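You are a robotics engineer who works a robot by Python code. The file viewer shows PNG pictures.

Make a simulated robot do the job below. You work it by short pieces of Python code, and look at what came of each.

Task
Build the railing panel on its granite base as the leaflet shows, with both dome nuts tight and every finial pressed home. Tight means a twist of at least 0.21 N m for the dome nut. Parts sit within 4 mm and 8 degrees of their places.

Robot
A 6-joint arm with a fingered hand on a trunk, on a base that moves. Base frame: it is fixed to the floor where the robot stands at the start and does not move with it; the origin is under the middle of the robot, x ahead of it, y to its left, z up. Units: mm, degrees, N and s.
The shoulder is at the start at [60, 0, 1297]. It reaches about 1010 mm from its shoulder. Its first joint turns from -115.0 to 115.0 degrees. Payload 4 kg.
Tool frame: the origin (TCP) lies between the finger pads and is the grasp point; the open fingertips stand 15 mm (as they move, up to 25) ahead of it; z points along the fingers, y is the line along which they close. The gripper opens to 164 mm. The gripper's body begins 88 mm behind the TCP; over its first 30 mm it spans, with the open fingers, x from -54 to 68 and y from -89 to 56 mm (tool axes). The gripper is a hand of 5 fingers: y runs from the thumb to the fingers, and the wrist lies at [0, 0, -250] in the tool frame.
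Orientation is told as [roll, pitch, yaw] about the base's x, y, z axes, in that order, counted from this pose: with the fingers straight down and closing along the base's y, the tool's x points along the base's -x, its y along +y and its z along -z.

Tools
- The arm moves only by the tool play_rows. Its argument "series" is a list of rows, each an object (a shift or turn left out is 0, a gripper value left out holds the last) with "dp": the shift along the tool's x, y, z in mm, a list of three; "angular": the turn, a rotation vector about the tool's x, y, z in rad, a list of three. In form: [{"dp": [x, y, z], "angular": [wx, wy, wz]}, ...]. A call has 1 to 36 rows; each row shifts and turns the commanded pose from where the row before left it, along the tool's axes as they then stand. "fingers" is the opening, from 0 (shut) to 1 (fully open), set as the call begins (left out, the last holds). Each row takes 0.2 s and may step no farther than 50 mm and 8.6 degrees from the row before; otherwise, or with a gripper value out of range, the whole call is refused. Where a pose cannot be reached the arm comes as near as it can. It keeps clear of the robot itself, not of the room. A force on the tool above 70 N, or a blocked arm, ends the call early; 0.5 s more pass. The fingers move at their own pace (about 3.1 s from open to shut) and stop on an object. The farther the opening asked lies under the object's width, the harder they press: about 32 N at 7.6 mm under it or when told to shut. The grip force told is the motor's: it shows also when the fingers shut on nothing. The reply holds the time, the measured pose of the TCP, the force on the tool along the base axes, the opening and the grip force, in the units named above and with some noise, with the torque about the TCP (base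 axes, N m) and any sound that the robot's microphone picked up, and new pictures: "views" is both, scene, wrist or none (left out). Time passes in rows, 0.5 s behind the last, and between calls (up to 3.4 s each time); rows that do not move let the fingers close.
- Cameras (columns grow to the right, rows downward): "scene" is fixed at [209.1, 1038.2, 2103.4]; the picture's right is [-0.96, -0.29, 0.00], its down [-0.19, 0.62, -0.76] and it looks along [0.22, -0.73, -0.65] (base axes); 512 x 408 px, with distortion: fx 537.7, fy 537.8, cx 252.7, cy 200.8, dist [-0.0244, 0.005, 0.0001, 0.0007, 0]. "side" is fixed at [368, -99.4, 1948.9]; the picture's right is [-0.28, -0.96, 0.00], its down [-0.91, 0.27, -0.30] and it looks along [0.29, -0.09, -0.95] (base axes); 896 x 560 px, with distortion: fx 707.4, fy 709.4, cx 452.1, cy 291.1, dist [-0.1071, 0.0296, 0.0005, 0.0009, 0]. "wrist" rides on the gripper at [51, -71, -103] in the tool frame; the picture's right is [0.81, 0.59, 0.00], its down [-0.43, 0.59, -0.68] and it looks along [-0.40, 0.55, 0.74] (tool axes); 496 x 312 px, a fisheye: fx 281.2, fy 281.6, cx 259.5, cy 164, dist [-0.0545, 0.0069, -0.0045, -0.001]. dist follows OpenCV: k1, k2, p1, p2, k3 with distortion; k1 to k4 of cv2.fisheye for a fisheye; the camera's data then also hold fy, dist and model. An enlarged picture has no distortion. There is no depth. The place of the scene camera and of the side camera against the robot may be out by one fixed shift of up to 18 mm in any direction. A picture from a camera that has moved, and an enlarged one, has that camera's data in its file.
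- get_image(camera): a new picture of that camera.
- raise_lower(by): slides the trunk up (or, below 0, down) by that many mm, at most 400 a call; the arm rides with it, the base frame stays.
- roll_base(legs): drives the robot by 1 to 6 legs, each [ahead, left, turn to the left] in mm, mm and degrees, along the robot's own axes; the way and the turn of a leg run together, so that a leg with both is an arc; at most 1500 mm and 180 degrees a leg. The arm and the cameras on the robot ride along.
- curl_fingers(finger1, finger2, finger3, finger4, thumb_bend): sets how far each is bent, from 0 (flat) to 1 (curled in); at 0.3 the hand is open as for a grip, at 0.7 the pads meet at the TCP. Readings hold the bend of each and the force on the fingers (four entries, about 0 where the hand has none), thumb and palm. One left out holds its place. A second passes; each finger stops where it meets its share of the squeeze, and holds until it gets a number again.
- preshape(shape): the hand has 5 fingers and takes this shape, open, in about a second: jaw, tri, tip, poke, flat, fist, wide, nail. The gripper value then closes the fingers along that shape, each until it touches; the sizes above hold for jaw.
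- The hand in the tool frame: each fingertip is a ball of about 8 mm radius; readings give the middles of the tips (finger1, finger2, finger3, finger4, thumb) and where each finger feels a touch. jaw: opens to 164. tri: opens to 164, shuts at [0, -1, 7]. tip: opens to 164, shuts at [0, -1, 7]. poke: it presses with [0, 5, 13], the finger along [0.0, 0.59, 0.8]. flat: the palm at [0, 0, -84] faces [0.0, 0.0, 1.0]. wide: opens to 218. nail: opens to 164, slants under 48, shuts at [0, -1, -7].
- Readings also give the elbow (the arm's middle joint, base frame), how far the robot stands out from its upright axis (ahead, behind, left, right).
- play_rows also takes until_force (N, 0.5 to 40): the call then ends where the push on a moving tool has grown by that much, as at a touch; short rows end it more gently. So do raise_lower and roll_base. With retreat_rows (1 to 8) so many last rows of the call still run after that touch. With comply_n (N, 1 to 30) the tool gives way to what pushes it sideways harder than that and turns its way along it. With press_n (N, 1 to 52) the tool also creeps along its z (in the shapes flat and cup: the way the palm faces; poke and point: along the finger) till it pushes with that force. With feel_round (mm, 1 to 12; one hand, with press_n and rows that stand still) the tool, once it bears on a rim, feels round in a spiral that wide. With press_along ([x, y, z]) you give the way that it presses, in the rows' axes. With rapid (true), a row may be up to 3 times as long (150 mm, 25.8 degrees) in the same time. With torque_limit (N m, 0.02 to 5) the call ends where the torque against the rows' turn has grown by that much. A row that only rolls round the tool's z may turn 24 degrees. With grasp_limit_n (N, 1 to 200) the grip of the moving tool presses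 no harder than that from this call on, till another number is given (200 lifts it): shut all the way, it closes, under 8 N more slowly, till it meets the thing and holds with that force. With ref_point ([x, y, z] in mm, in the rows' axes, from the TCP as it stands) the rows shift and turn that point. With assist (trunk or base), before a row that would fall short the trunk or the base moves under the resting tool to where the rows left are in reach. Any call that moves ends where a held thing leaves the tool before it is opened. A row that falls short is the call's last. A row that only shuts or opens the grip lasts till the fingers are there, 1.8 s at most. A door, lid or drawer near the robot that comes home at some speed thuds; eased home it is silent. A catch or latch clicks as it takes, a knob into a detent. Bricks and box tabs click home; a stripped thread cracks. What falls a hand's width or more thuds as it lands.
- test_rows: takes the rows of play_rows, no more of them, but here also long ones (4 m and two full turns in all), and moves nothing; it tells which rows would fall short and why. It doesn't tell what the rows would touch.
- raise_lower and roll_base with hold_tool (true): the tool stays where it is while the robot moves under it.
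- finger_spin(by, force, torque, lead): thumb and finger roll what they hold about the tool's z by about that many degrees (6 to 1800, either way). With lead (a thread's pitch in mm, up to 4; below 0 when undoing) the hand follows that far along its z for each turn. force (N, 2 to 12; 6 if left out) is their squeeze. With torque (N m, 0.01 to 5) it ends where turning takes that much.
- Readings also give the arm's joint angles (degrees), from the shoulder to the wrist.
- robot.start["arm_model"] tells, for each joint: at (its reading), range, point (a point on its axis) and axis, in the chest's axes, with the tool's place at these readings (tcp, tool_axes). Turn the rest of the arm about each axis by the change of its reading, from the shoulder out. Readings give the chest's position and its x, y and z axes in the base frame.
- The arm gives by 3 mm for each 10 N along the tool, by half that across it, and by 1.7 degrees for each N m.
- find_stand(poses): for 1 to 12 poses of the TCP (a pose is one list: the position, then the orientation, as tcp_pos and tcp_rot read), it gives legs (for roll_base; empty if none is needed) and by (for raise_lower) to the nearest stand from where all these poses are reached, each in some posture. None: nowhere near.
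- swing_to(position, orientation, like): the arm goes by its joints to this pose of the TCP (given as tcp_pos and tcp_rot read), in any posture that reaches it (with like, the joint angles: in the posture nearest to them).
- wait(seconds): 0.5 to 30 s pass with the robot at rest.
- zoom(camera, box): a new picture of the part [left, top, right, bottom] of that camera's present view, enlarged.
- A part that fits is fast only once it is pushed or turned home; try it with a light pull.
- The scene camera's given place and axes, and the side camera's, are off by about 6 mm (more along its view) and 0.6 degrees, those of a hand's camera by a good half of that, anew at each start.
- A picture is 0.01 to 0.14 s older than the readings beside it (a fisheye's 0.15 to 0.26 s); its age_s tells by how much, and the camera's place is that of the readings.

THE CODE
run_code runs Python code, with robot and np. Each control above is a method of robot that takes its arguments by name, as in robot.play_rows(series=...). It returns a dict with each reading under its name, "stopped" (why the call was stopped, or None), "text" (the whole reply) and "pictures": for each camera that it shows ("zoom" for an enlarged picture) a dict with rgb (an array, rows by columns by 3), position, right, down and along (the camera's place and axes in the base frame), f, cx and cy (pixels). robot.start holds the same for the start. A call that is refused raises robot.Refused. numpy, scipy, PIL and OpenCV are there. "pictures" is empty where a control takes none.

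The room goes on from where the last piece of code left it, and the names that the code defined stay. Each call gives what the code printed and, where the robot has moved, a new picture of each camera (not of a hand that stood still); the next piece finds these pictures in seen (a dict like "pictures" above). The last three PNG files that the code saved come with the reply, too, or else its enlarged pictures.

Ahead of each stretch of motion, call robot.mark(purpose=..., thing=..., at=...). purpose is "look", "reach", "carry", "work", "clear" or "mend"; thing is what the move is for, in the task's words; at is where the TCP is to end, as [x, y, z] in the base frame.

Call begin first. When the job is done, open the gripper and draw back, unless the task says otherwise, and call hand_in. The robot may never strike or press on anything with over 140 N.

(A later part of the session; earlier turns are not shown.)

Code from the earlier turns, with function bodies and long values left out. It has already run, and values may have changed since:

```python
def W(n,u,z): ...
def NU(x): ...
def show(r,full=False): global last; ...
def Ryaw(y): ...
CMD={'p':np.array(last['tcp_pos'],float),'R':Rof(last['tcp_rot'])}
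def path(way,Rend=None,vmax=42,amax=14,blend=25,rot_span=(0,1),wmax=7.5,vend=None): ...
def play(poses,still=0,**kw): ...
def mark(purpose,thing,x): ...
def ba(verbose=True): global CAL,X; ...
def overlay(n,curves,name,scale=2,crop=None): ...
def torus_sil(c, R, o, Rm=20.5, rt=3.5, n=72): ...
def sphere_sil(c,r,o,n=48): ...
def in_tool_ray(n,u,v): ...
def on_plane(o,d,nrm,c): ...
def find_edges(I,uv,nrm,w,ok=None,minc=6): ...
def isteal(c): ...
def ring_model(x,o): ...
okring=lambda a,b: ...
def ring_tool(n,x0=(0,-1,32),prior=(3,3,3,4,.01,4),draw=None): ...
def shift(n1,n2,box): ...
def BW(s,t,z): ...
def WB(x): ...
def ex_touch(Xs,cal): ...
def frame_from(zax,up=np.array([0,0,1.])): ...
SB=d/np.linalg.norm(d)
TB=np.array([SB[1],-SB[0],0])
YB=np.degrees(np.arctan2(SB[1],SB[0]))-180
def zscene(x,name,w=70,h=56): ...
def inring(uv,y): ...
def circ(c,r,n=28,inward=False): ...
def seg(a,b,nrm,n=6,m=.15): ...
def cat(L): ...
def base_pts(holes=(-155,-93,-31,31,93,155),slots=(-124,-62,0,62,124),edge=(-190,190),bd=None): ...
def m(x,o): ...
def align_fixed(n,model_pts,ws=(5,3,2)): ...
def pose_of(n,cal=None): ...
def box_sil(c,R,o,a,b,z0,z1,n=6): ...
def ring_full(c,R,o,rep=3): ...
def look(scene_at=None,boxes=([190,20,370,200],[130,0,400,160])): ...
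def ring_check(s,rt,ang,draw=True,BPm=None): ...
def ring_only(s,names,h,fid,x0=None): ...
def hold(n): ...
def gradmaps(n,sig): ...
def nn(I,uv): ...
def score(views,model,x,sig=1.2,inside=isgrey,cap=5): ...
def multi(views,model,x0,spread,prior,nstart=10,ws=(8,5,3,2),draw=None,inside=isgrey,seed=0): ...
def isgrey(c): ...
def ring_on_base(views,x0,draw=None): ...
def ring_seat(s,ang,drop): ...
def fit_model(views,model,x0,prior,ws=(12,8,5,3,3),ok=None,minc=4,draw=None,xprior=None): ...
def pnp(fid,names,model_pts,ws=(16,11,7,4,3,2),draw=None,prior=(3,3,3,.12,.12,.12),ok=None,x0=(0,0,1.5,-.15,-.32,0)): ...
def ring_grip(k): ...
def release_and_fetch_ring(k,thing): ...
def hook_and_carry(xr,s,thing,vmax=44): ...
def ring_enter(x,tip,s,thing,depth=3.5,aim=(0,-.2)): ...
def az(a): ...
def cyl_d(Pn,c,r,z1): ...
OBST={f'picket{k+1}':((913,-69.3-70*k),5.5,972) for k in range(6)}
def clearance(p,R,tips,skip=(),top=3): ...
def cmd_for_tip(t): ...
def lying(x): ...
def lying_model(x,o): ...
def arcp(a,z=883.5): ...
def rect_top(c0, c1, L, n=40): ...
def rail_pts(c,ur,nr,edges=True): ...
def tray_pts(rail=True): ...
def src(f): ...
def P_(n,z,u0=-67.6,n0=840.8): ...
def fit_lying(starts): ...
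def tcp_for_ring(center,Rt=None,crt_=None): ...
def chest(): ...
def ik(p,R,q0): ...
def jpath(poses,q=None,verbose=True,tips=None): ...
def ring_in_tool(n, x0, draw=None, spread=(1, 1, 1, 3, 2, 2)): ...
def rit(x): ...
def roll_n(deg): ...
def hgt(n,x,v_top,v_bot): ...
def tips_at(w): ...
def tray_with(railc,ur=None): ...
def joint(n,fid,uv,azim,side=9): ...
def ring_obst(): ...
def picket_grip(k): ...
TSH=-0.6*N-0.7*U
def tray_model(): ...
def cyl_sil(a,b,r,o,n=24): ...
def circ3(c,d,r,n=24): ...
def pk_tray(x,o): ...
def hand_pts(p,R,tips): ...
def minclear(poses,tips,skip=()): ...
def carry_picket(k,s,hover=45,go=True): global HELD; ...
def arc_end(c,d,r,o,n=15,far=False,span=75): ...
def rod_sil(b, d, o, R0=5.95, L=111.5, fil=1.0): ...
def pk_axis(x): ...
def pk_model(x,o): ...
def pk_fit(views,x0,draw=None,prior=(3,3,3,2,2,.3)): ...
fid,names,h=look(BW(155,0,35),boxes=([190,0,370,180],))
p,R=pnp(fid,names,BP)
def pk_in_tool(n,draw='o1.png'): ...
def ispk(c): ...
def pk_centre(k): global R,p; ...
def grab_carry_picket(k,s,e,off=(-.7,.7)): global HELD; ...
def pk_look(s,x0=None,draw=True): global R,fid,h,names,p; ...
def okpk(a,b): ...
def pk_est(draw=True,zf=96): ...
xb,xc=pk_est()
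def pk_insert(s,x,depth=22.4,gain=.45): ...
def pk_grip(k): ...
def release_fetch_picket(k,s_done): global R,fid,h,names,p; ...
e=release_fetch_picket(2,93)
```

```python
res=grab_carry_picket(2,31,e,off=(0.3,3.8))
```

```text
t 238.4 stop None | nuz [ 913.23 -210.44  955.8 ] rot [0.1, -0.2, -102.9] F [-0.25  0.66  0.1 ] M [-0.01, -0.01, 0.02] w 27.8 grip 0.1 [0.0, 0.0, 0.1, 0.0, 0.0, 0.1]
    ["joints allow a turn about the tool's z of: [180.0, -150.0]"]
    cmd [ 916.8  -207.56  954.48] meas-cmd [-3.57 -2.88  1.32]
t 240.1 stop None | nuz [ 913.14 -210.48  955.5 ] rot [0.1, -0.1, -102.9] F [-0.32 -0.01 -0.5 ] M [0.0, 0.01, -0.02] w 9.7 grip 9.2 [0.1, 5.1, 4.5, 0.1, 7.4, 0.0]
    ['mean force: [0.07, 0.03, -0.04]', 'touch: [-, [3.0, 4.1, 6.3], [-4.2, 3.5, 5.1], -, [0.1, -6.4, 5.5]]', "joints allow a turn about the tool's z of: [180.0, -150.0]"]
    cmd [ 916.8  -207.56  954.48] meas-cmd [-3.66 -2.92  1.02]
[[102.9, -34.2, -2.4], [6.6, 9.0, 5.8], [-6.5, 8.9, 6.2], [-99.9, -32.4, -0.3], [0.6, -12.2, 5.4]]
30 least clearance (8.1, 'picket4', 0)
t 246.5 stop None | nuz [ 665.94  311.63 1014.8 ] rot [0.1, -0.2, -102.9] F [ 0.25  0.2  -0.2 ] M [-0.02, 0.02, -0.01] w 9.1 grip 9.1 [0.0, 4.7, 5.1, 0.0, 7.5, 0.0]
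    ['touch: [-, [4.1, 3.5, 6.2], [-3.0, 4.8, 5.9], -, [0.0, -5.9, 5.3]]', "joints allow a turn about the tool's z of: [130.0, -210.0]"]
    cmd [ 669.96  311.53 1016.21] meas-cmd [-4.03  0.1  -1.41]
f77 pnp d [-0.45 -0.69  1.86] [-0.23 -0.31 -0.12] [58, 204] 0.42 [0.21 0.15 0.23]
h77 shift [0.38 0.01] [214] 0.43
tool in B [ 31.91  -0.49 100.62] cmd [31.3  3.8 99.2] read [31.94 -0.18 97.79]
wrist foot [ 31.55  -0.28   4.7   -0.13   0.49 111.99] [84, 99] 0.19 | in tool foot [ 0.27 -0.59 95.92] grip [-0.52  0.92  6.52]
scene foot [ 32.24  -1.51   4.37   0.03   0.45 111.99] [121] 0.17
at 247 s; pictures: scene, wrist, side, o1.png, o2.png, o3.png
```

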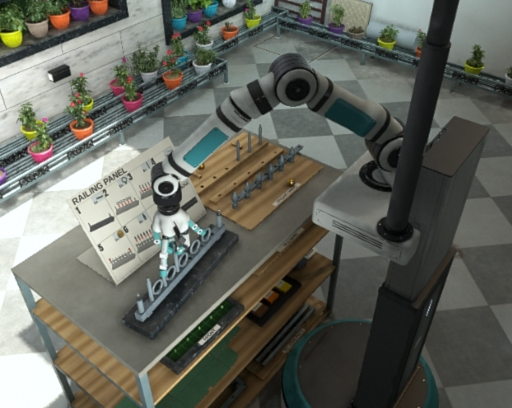

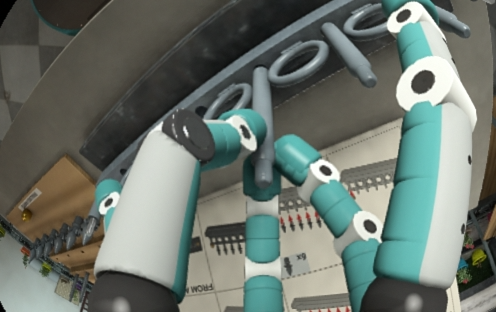

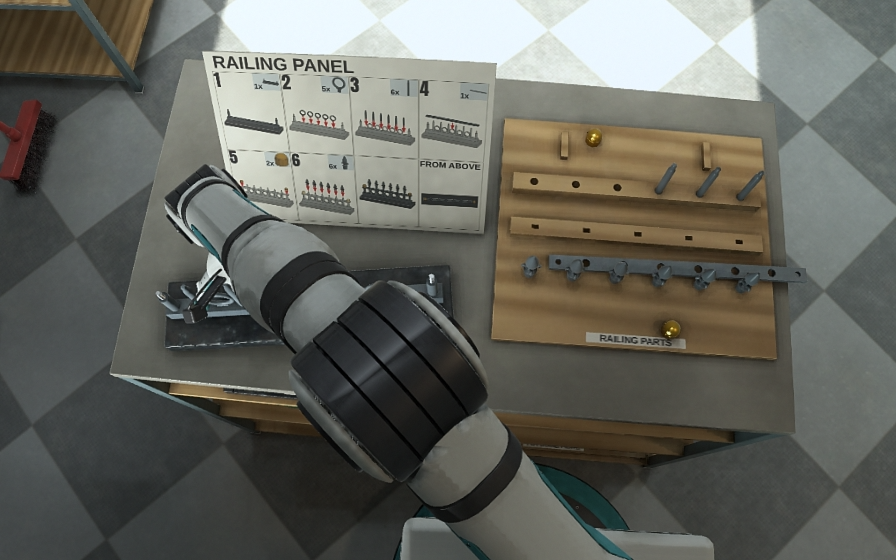

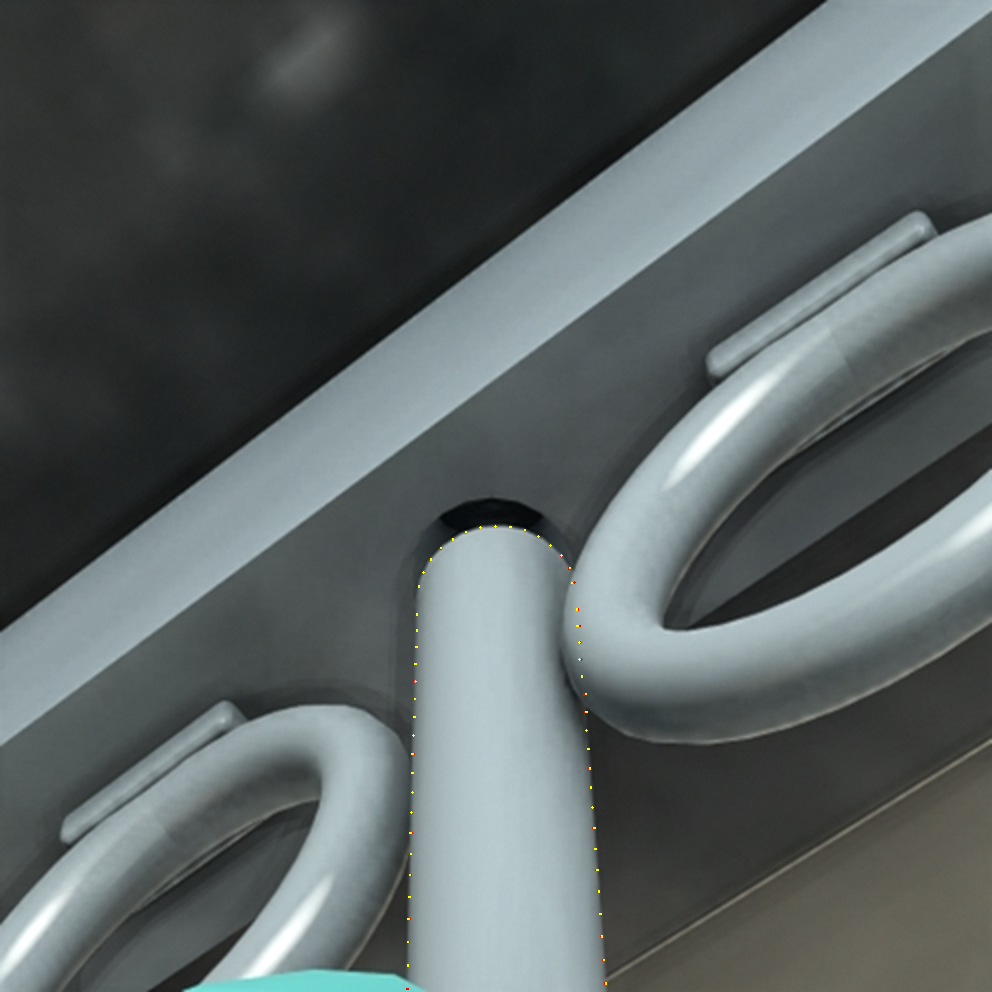

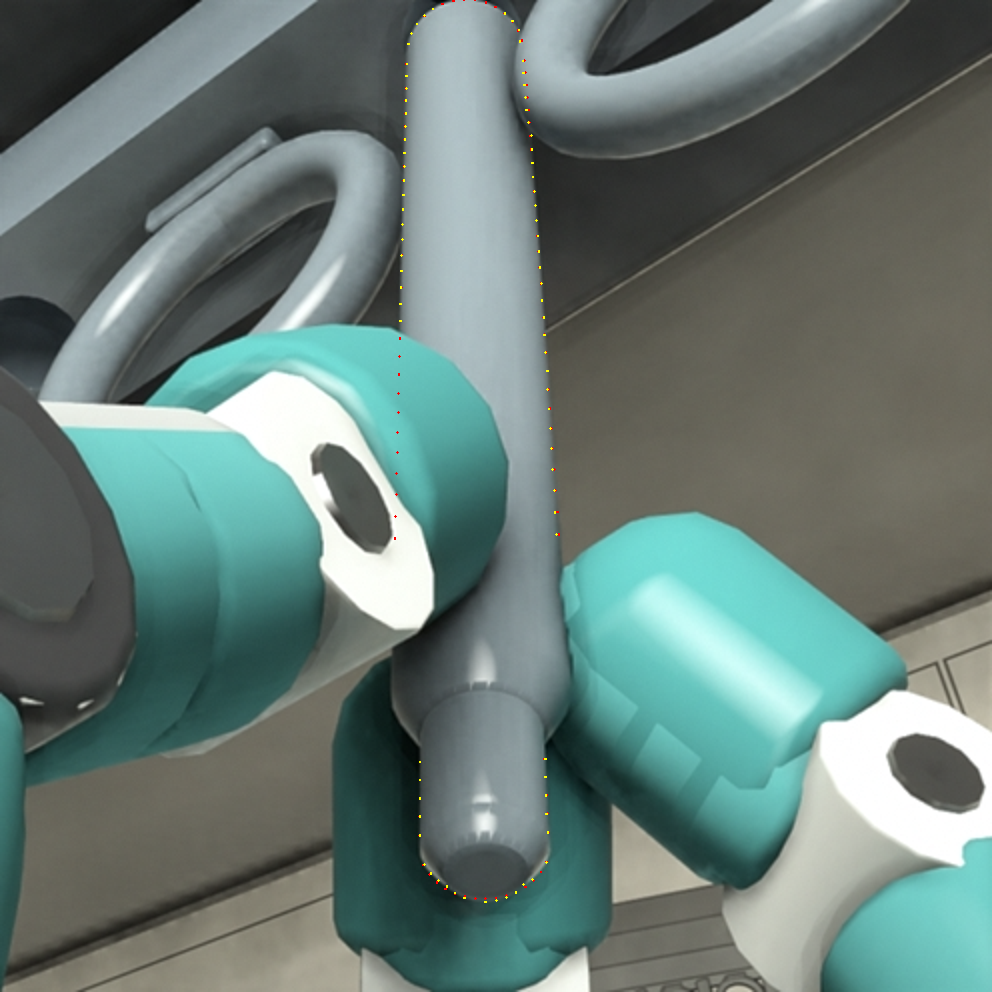

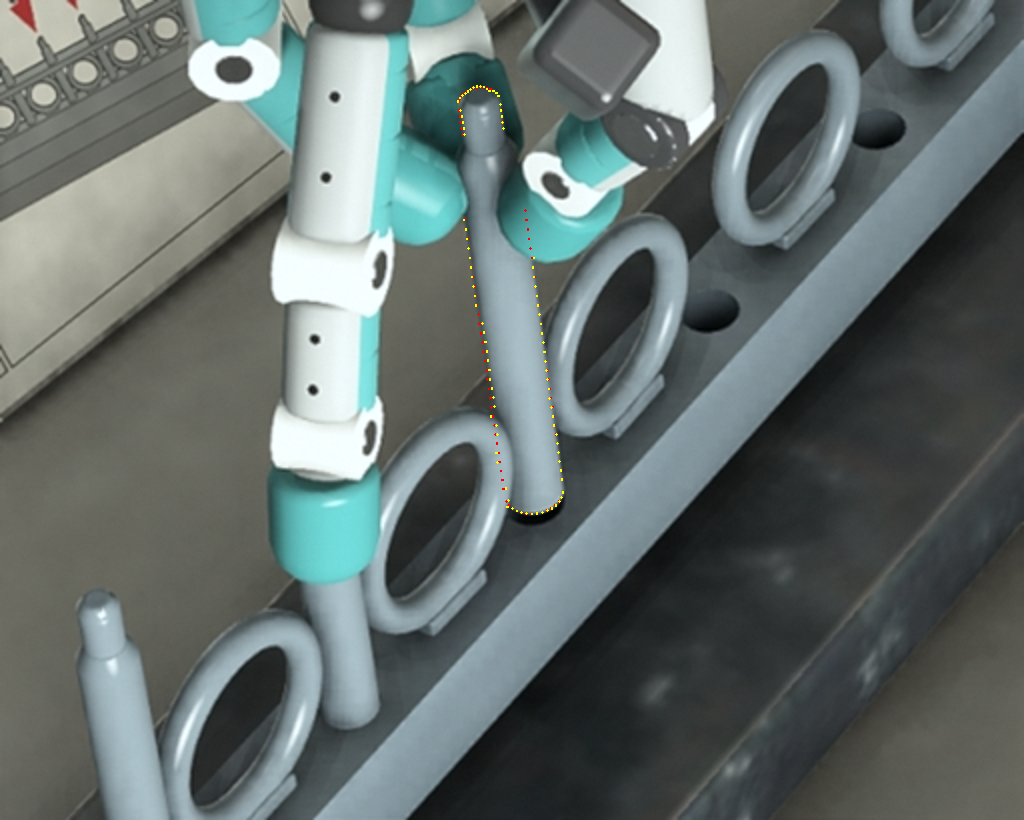

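```python
ok=pk_insert(31,[31.25,-.1,3.8,0,.45])
zscene(BW(31,0,35),'hb')
def pk_grip(k): return W(912.0-0.2*k+4.8,-70.15-70.0*k+2.5,953.5)
if ok: e=release_fetch_picket(3,31)
```

```text
t 248.6 stop None | nuz [667.45 310.17 988.8 ] rot [0.1, -0.2, -102.9] F [ 0.69  1.01 -1.1 ] M [0.0, 0.04, 0.0] w 9.0 grip 8.9 [0.0, 4.8, 5.1, 0.1, 7.8, 0.0]
    ['touch: [-, [3.7, 4.0, 5.6], [-3.1, 4.0, 5.6], -, [0.6, -6.6, 6.0]]', "joints allow a turn about the tool's z of: [130.0, -210.0]"]
    cmd [669.5  311.15 989.41] meas-cmd [-2.06 -0.98 -0.61]
went down 26.0 of 26.2
t 250.2 stop None | nuz [667.35 310.13 988.9 ] rot [0.1, -0.2, -102.9] F [-0.59  0.42 -0.3 ] M [-0.02, 0.03, 0.02] w 28.9 grip 0.1 [0.0, 0.0, 0.0, 0.0, 0.0, 0.0]
    ['mean force: [0.02, -0.16, 0.29]', "joints allow a turn about the tool's z of: [130.0, -210.0]"]
    cmd [669.5  311.15 989.41] meas-cmd [-2.15 -1.02 -0.51]
23 least clearance (3.7, 'set31', 0)
t 255.8 stop None | nuz [ 911.45 -278.74  953.5 ] rot [0.1, -0.1, -102.9] F [ 0.36 -0.4  -0.2 ] M [-0.01, 0.02, 0.0] w 28.9 grip 0.1 [0.0, 0.0, 0.0, 0.1, 0.0, 0.0]
    ["joints allow a turn about the tool's z of: [190.0, -150.0]"]
    cmd [ 916.2  -277.65  953.5 ] meas-cmd [-4.75 -1.09  0.  ]
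f78 pnp d [ 0.54 -5.21 -1.91] [-0.05 -0.06 -0.07] [13, 37] 0.19 [0.49 0.82 0.49]
tool [ 911.93 -283.58  952.42] picket [ 910.37 -280.2 ] [7] in tool [ 3.57 -1.11  2.4 ]
at 256 s; pictures: scene, wrist, side, w78_0.png, w78_1.png, o1.png
```

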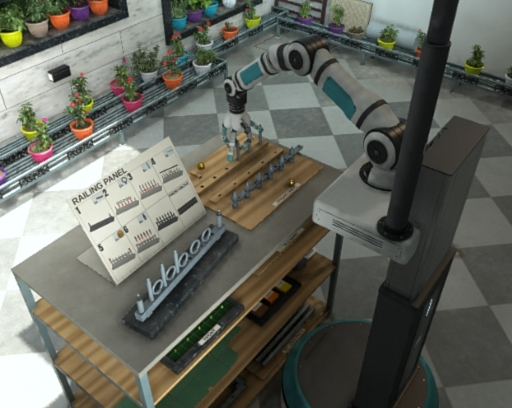

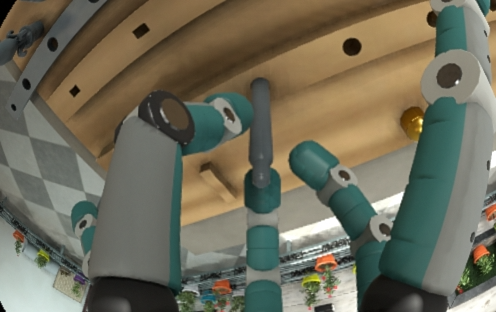

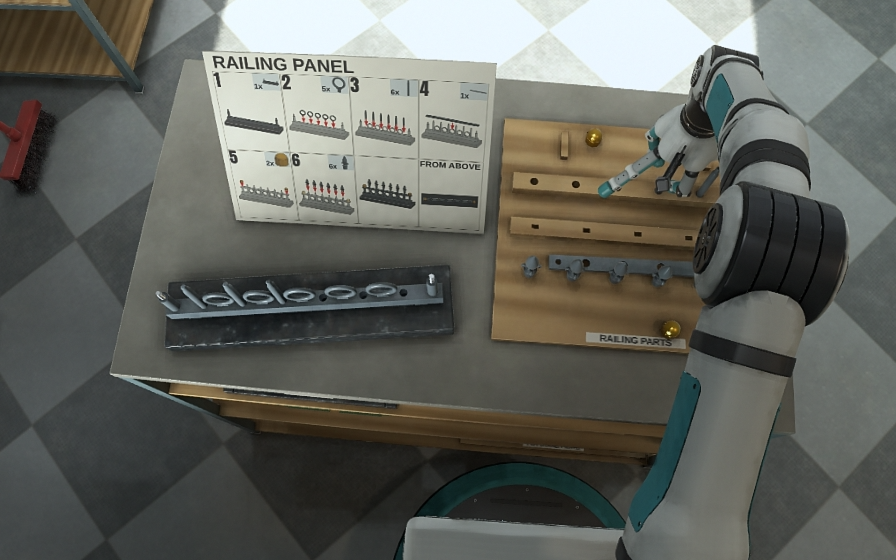

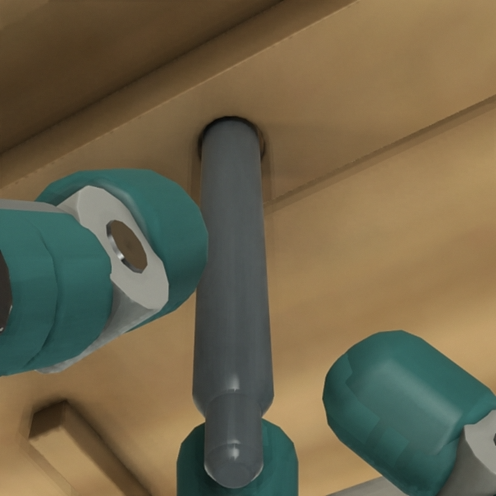

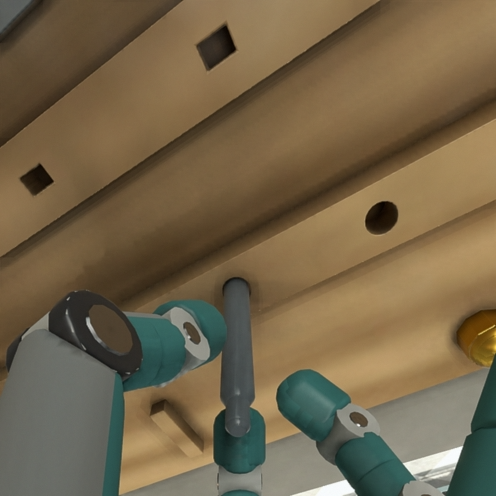

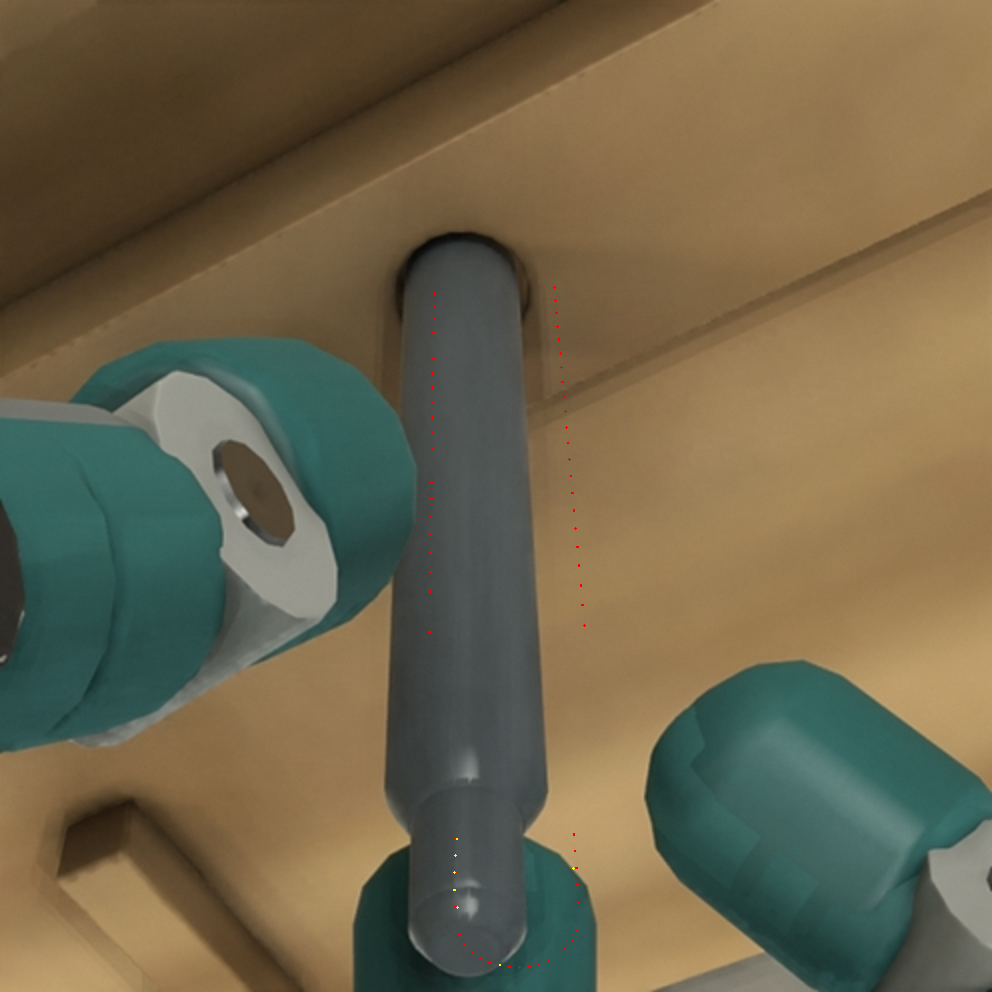

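```python
def ispk(c): return ~isteal(c)&(c[...,2]>=c[...,0]-6)
def tray_model():
    L=rect_top(X['ringblock corner']+TSH,X['rb FL']+TSH,420)+rect_top(X['pb NL']+TSH,X['pb FL']+TSH,420)
    L+=[circ(W(912.5-.25*k,-70.2-70*k,878.8),6.9) for k in range(6)]*2
    return cat(L)
TP=tray_model()
def pk_centre(k):
    global p,R
    p,R=pnp(fid,names,TP,x0=(0,0,1.5,0,0,0),prior=(2,2,2,.2,.2,.2),draw=['o3.png','o2.png'])
    q=W(912.4-0.25*k,-70.2-70.0*k,950)
    def mod(x,o):
        P,Nn=rod_sil(W(x[0],x[1],859.5),np.array([0,0,1.]),o,L=112); i=np.r_[16:60,105:len(P)]; return P[i],Nn[i]
    x,i=fit_model([names[0]],mod,NU(q)[:2],[1,1],ws=(10,6,3,2),ok=lambda a,b:ispk(a),draw=['o1.png'])
    e=R.T@(W(x[0],x[1],950)-p); print('tool',NU(p),'picket',x,i['n'],'in tool',e); return e
e=pk_centre(3)
```

```text
f78 pnp d [-0.15 -0.65  1.25] [ 0.01 -0.11  0.02] [48, 168] 0.44 [0.26 0.23 0.17]
tool [ 911.23 -279.02  955.58] picket [ 911.74 -280.37] [44] in tool [-1.39  0.31  5.58]
at 256 s; pictures: o3.png, o2.png, o1.png
```

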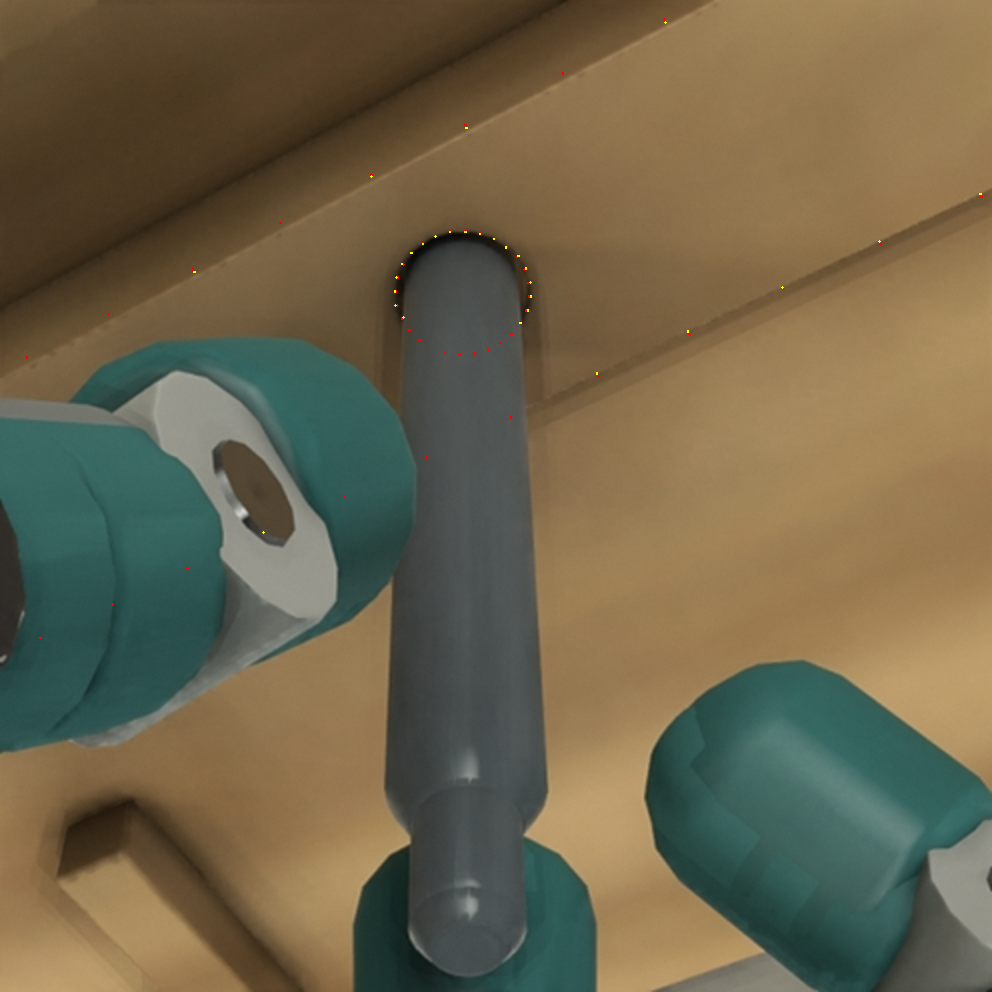

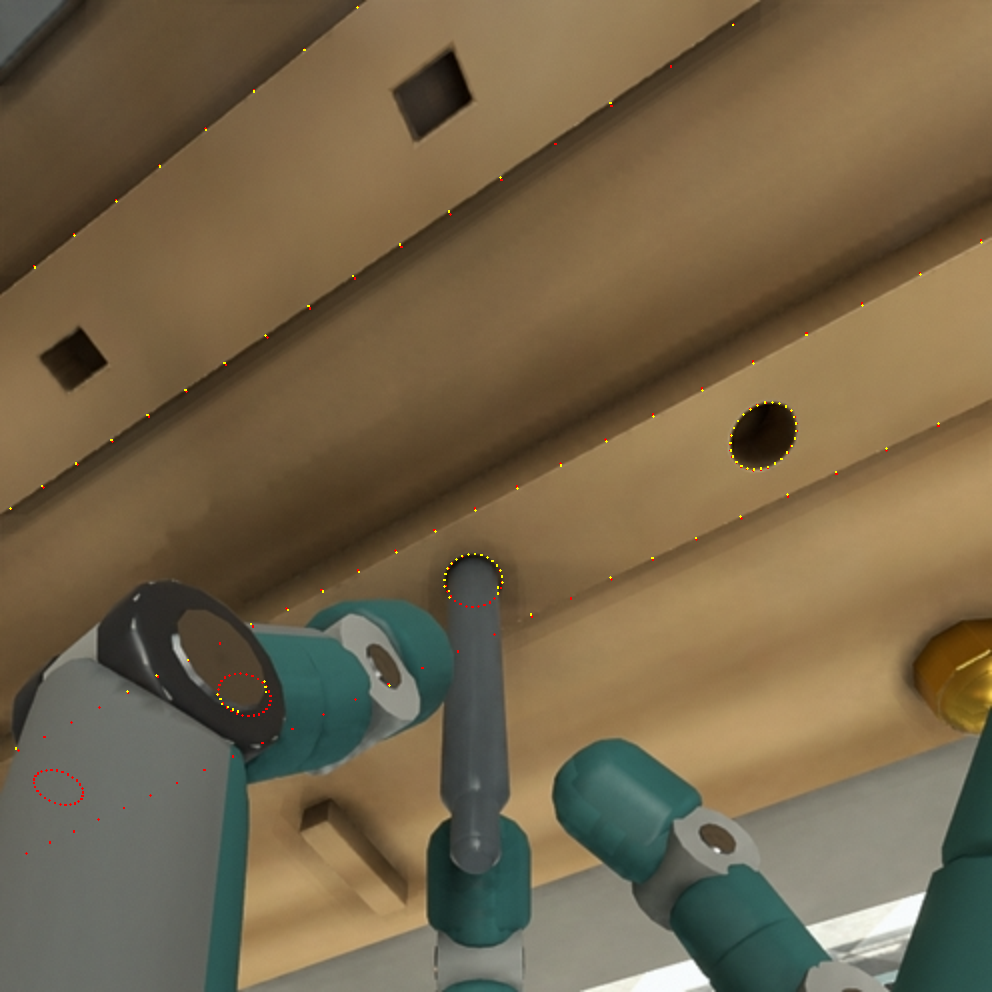

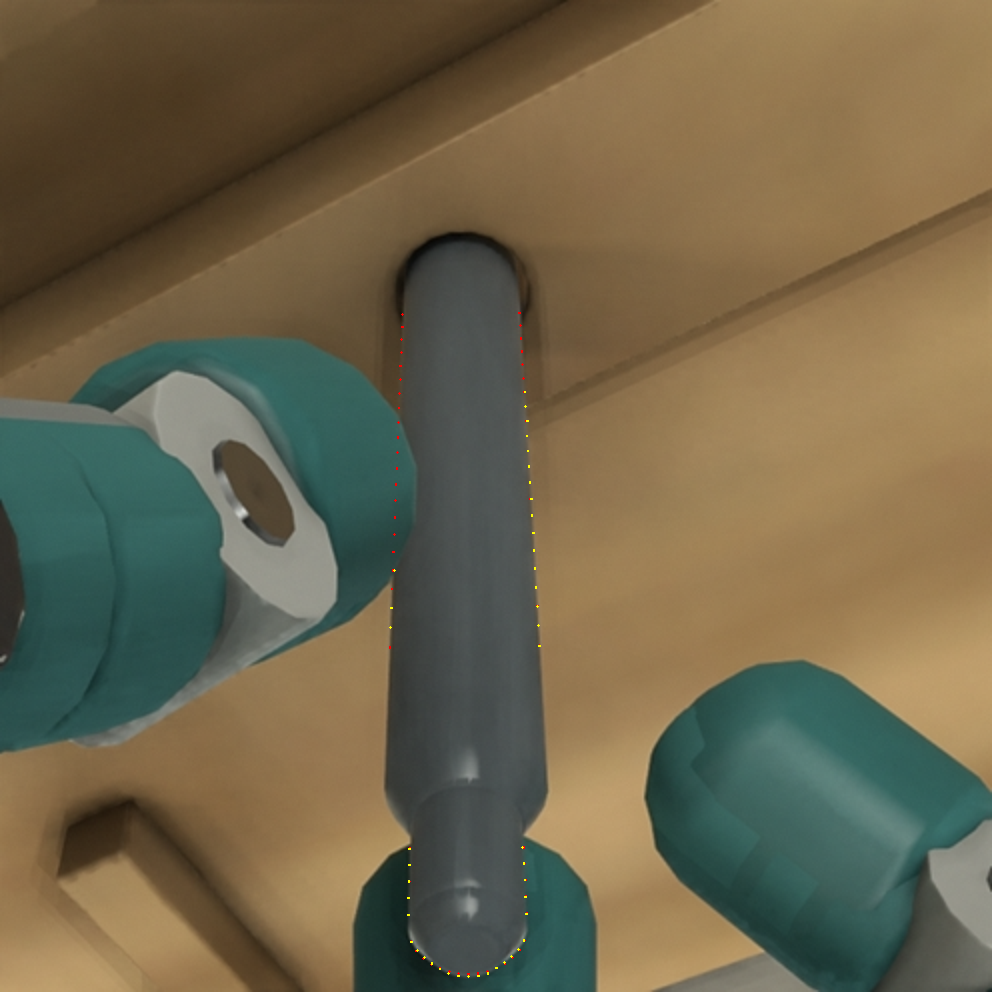

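```python
res=grab_carry_picket(3,-31,np.array([-.9,.3,6]),off=(0.2,3.9))
```

```text
t 257.7 stop None | nuz [ 911.36 -278.77  953.4 ] rot [0.1, -0.1, -102.9] F [-0.02 -0.22 -0.1 ] M [0.0, 0.02, 0.03] w 6.1 grip 6.7 [0.0, 3.5, 5.8, 0.0, 6.9, 0.0]
    ['mean force: [-0.17, 0.0, -0.07]', 'touch: [-, [2.1, 4.1, 7.8], [-3.9, 5.0, 7.2], -, [-1.8, -6.1, 7.6]]', "joints allow a turn about the tool's z of: [190.0, -150.0]"]
    cmd [ 916.2  -277.65  953.5 ] meas-cmd [-4.84 -1.12 -0.1 ]
[[103.6, -34.2, -2.2], [7.3, 8.8, 6.8], [-6.7, 9.8, 8.4], [-102.9, -33.2, -2.5], [-0.5, -12.1, 6.7]]
31 least clearance (10.4, 'ring0_1', 24)
t 264.3 stop None | nuz [ 676.04  251.22 1015.2 ] rot [0.1, -0.2, -102.9] F [ 0.11 -0.28 -1.3 ] M [0.0, 0.0, -0.01] w 4.9 grip 9.2 [0.0, 5.1, 7.3, 0.0, 8.7, 0.0]
    ['touch: [-, [1.5, 4.9, 6.7], [-5.5, 5.1, 7.6], -, [-1.1, -5.9, 6.6]]', "joints allow a turn about the tool's z of: [130.0, -200.0]"]
    cmd [ 678.43  250.01 1016.21] meas-cmd [-2.4   1.21 -1.01]
f79 pnp d [-0.51 -0.53  2.32] [-0.17 -0.31 -0.01] [53, 171] 0.38 [0.21 0.2  0.25]
h79 shift [0.36 0.04] [221] 0.35
tool in B [-29.09   0.47 100.97] cmd [-30.8   3.9  99.2] read [-29.28   1.69  98.19]
wrist foot [-30.43   1.9    4.74  -0.73  -0.27 111.98] [82, 118] 0.18 | in tool foot [-0.7   0.71 96.25] grip [-2.44  0.96  6.52]
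scene foot [-30.44   1.36   4.63  -0.72  -0.49 111.97] [119] 0.41
at 264 s; pictures: scene, wrist, side, o1.png, o2.png, o3.png
```

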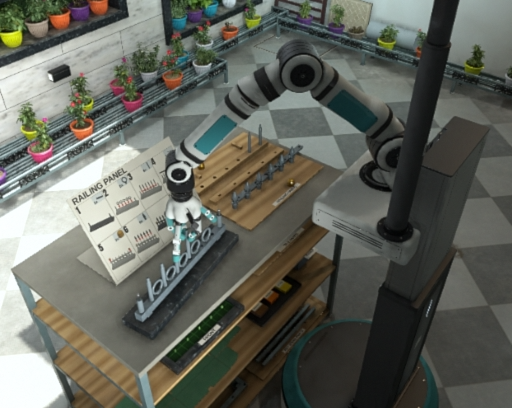

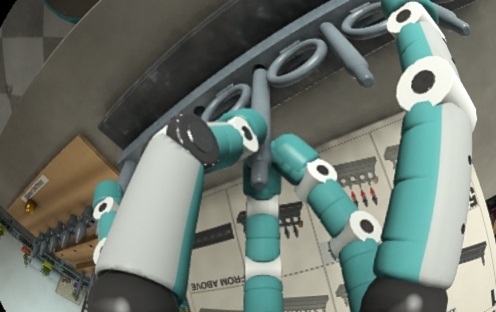

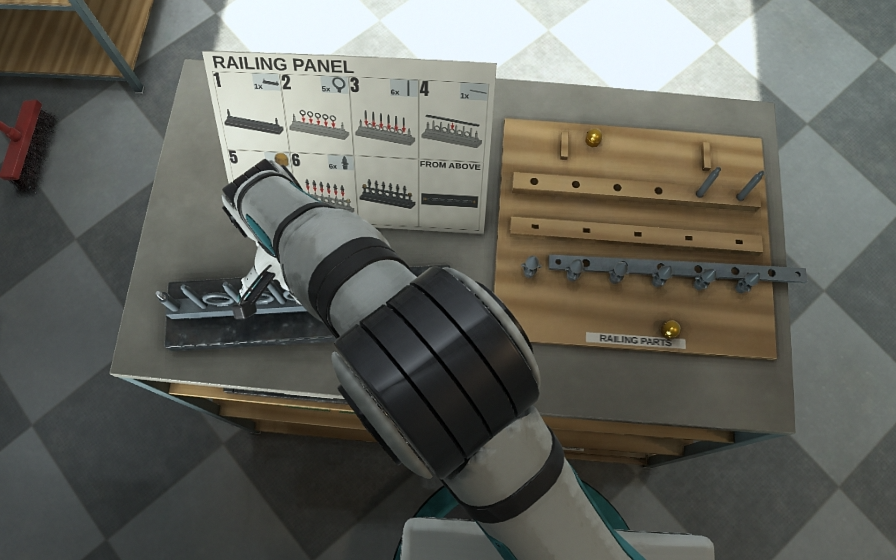

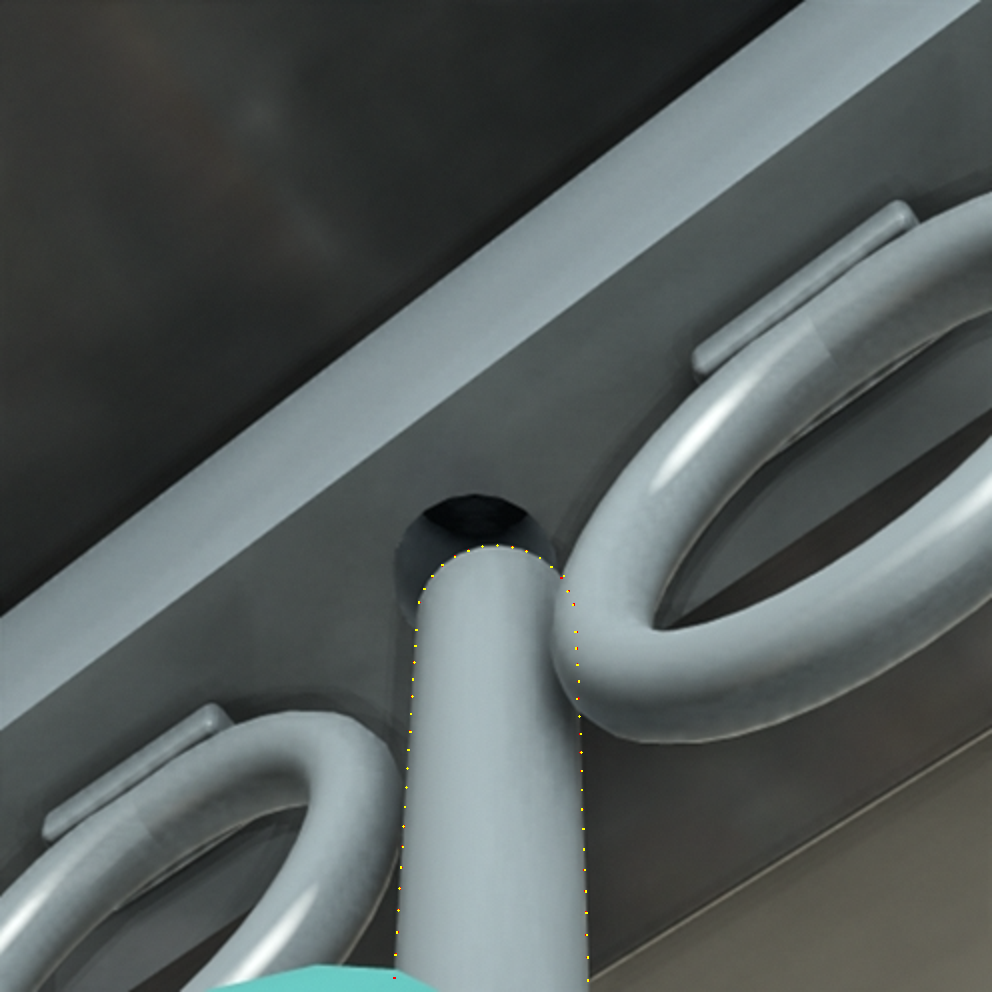

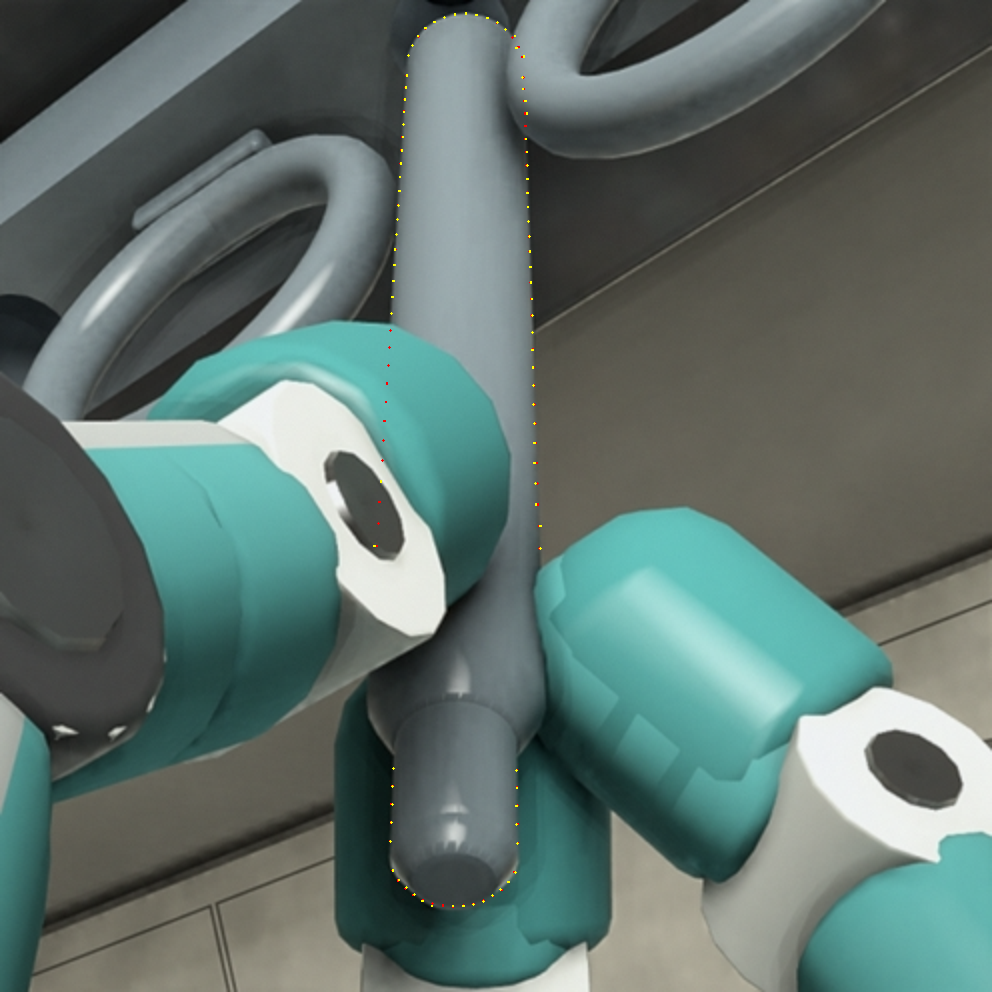

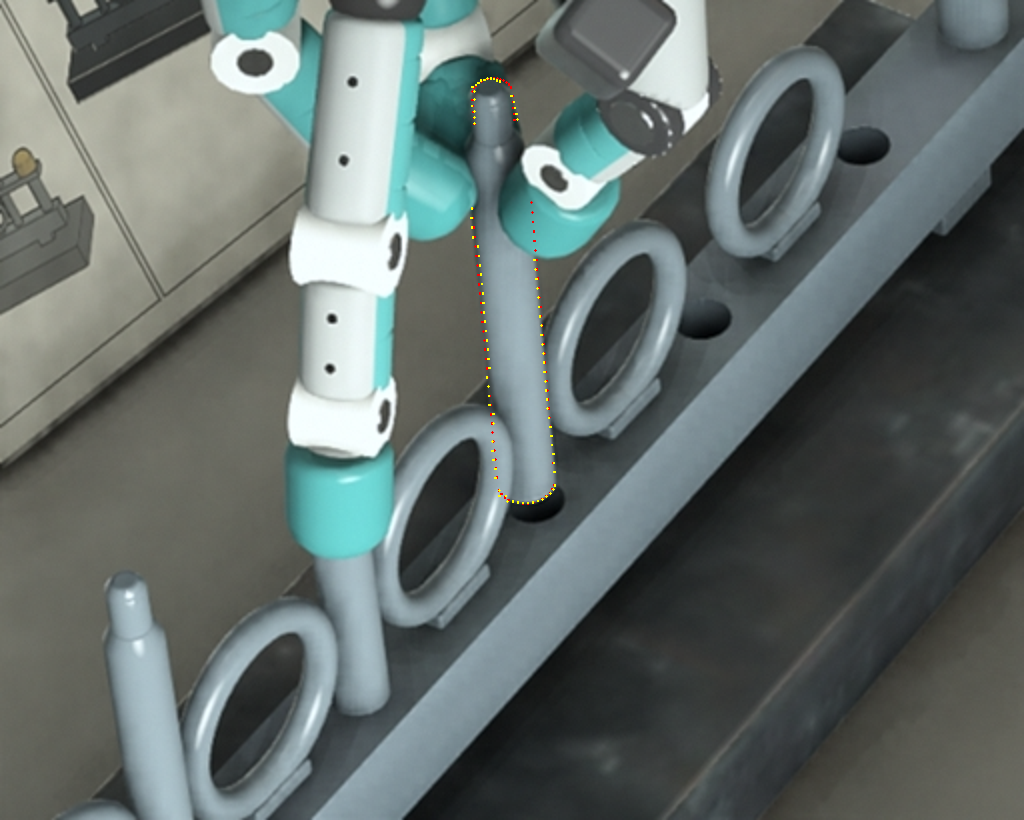

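```python
ok=pk_insert(-31,(res[0]+res[1])/2); print(ok)
```

```text
t 266.6 stop None | nuz [673.98 251.3  987.7 ] rot [0.1, -0.2, -102.9] F [0.92 0.67 2.2 ] M [0.0, 0.0, 0.0] w 4.9 grip 9.0 [0.1, 5.5, 7.9, 0.0, 9.6, 0.0]
    ['touch: [-, [2.0, 5.2, 7.0], [-4.6, 5.3, 7.4], -, [-0.9, -6.5, 6.8]]', "joints allow a turn about the tool's z of: [130.0, -200.0]"]
    cmd [676.9  250.11 988.52] meas-cmd [-2.92  1.19 -0.82]
went down 27.5 of 27.1
True
at 267 s; pictures: scene, wrist, side
```

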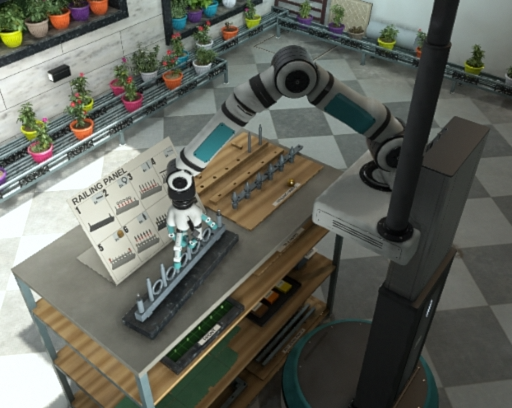

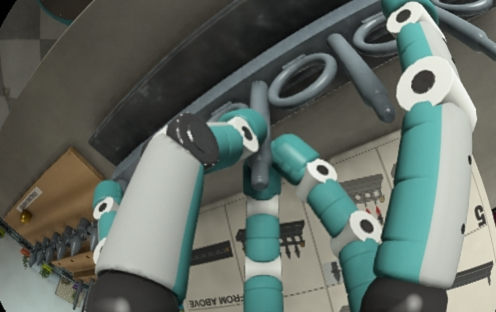

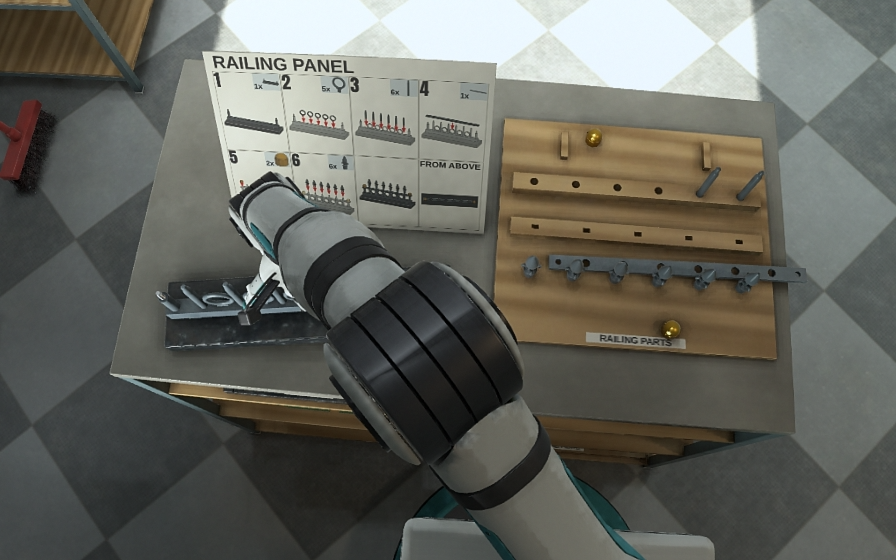

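```python
def pk_grip(k): return W(912.0-0.2*k+4.8,-70.15-70.0*k+1.7,953.5)
e=release_fetch_picket(4,-31)
```

```text
t 268.3 stop None | nuz [674.07 251.34 987.4 ] rot [0.1, -0.2, -102.9] F [-0.26 -0.74  0.1 ] M [0.02, 0.01, 0.01] w 27.9 grip 0.0 [0.0, 0.1, 0.1, 0.0, 0.0, 0.0]
    ['mean force: [0.31, 0.1, 0.83]', "joints allow a turn about the tool's z of: [130.0, -200.0]"]
    cmd [676.9  250.11 988.52] meas-cmd [-2.83  1.22 -1.12]
23 least clearance (4.2, 'picket5', 19)
t 273.4 stop None | nuz [ 914.07 -351.36  954.7 ] rot [0.1, -0.1, -102.9] F [ 0.52 -0.23 -0.2 ] M [-0.01, -0.02, -0.03] w 27.9 grip 0.0 [0.1, 0.0, 0.0, 0.0, 0.0, 0.1]
    ["joints allow a turn about the tool's z of: [190.0, -140.0]"]
    cmd [ 916.   -348.45  953.5 ] meas-cmd [-1.93 -2.91  1.2 ]
f80 pnp d [-0.37 -0.3  -0.59] [ 0.01 -0.14  0.09] [40, 166] 0.36 [0.26 0.21 0.18]
tool [ 912.86 -350.4   953.87] picket [ 911.15 -350.02] [51] in tool [ 0.61 -1.65  3.86]
at 273 s; pictures: scene, wrist, side, o3.png, o2.png, o1.png
```

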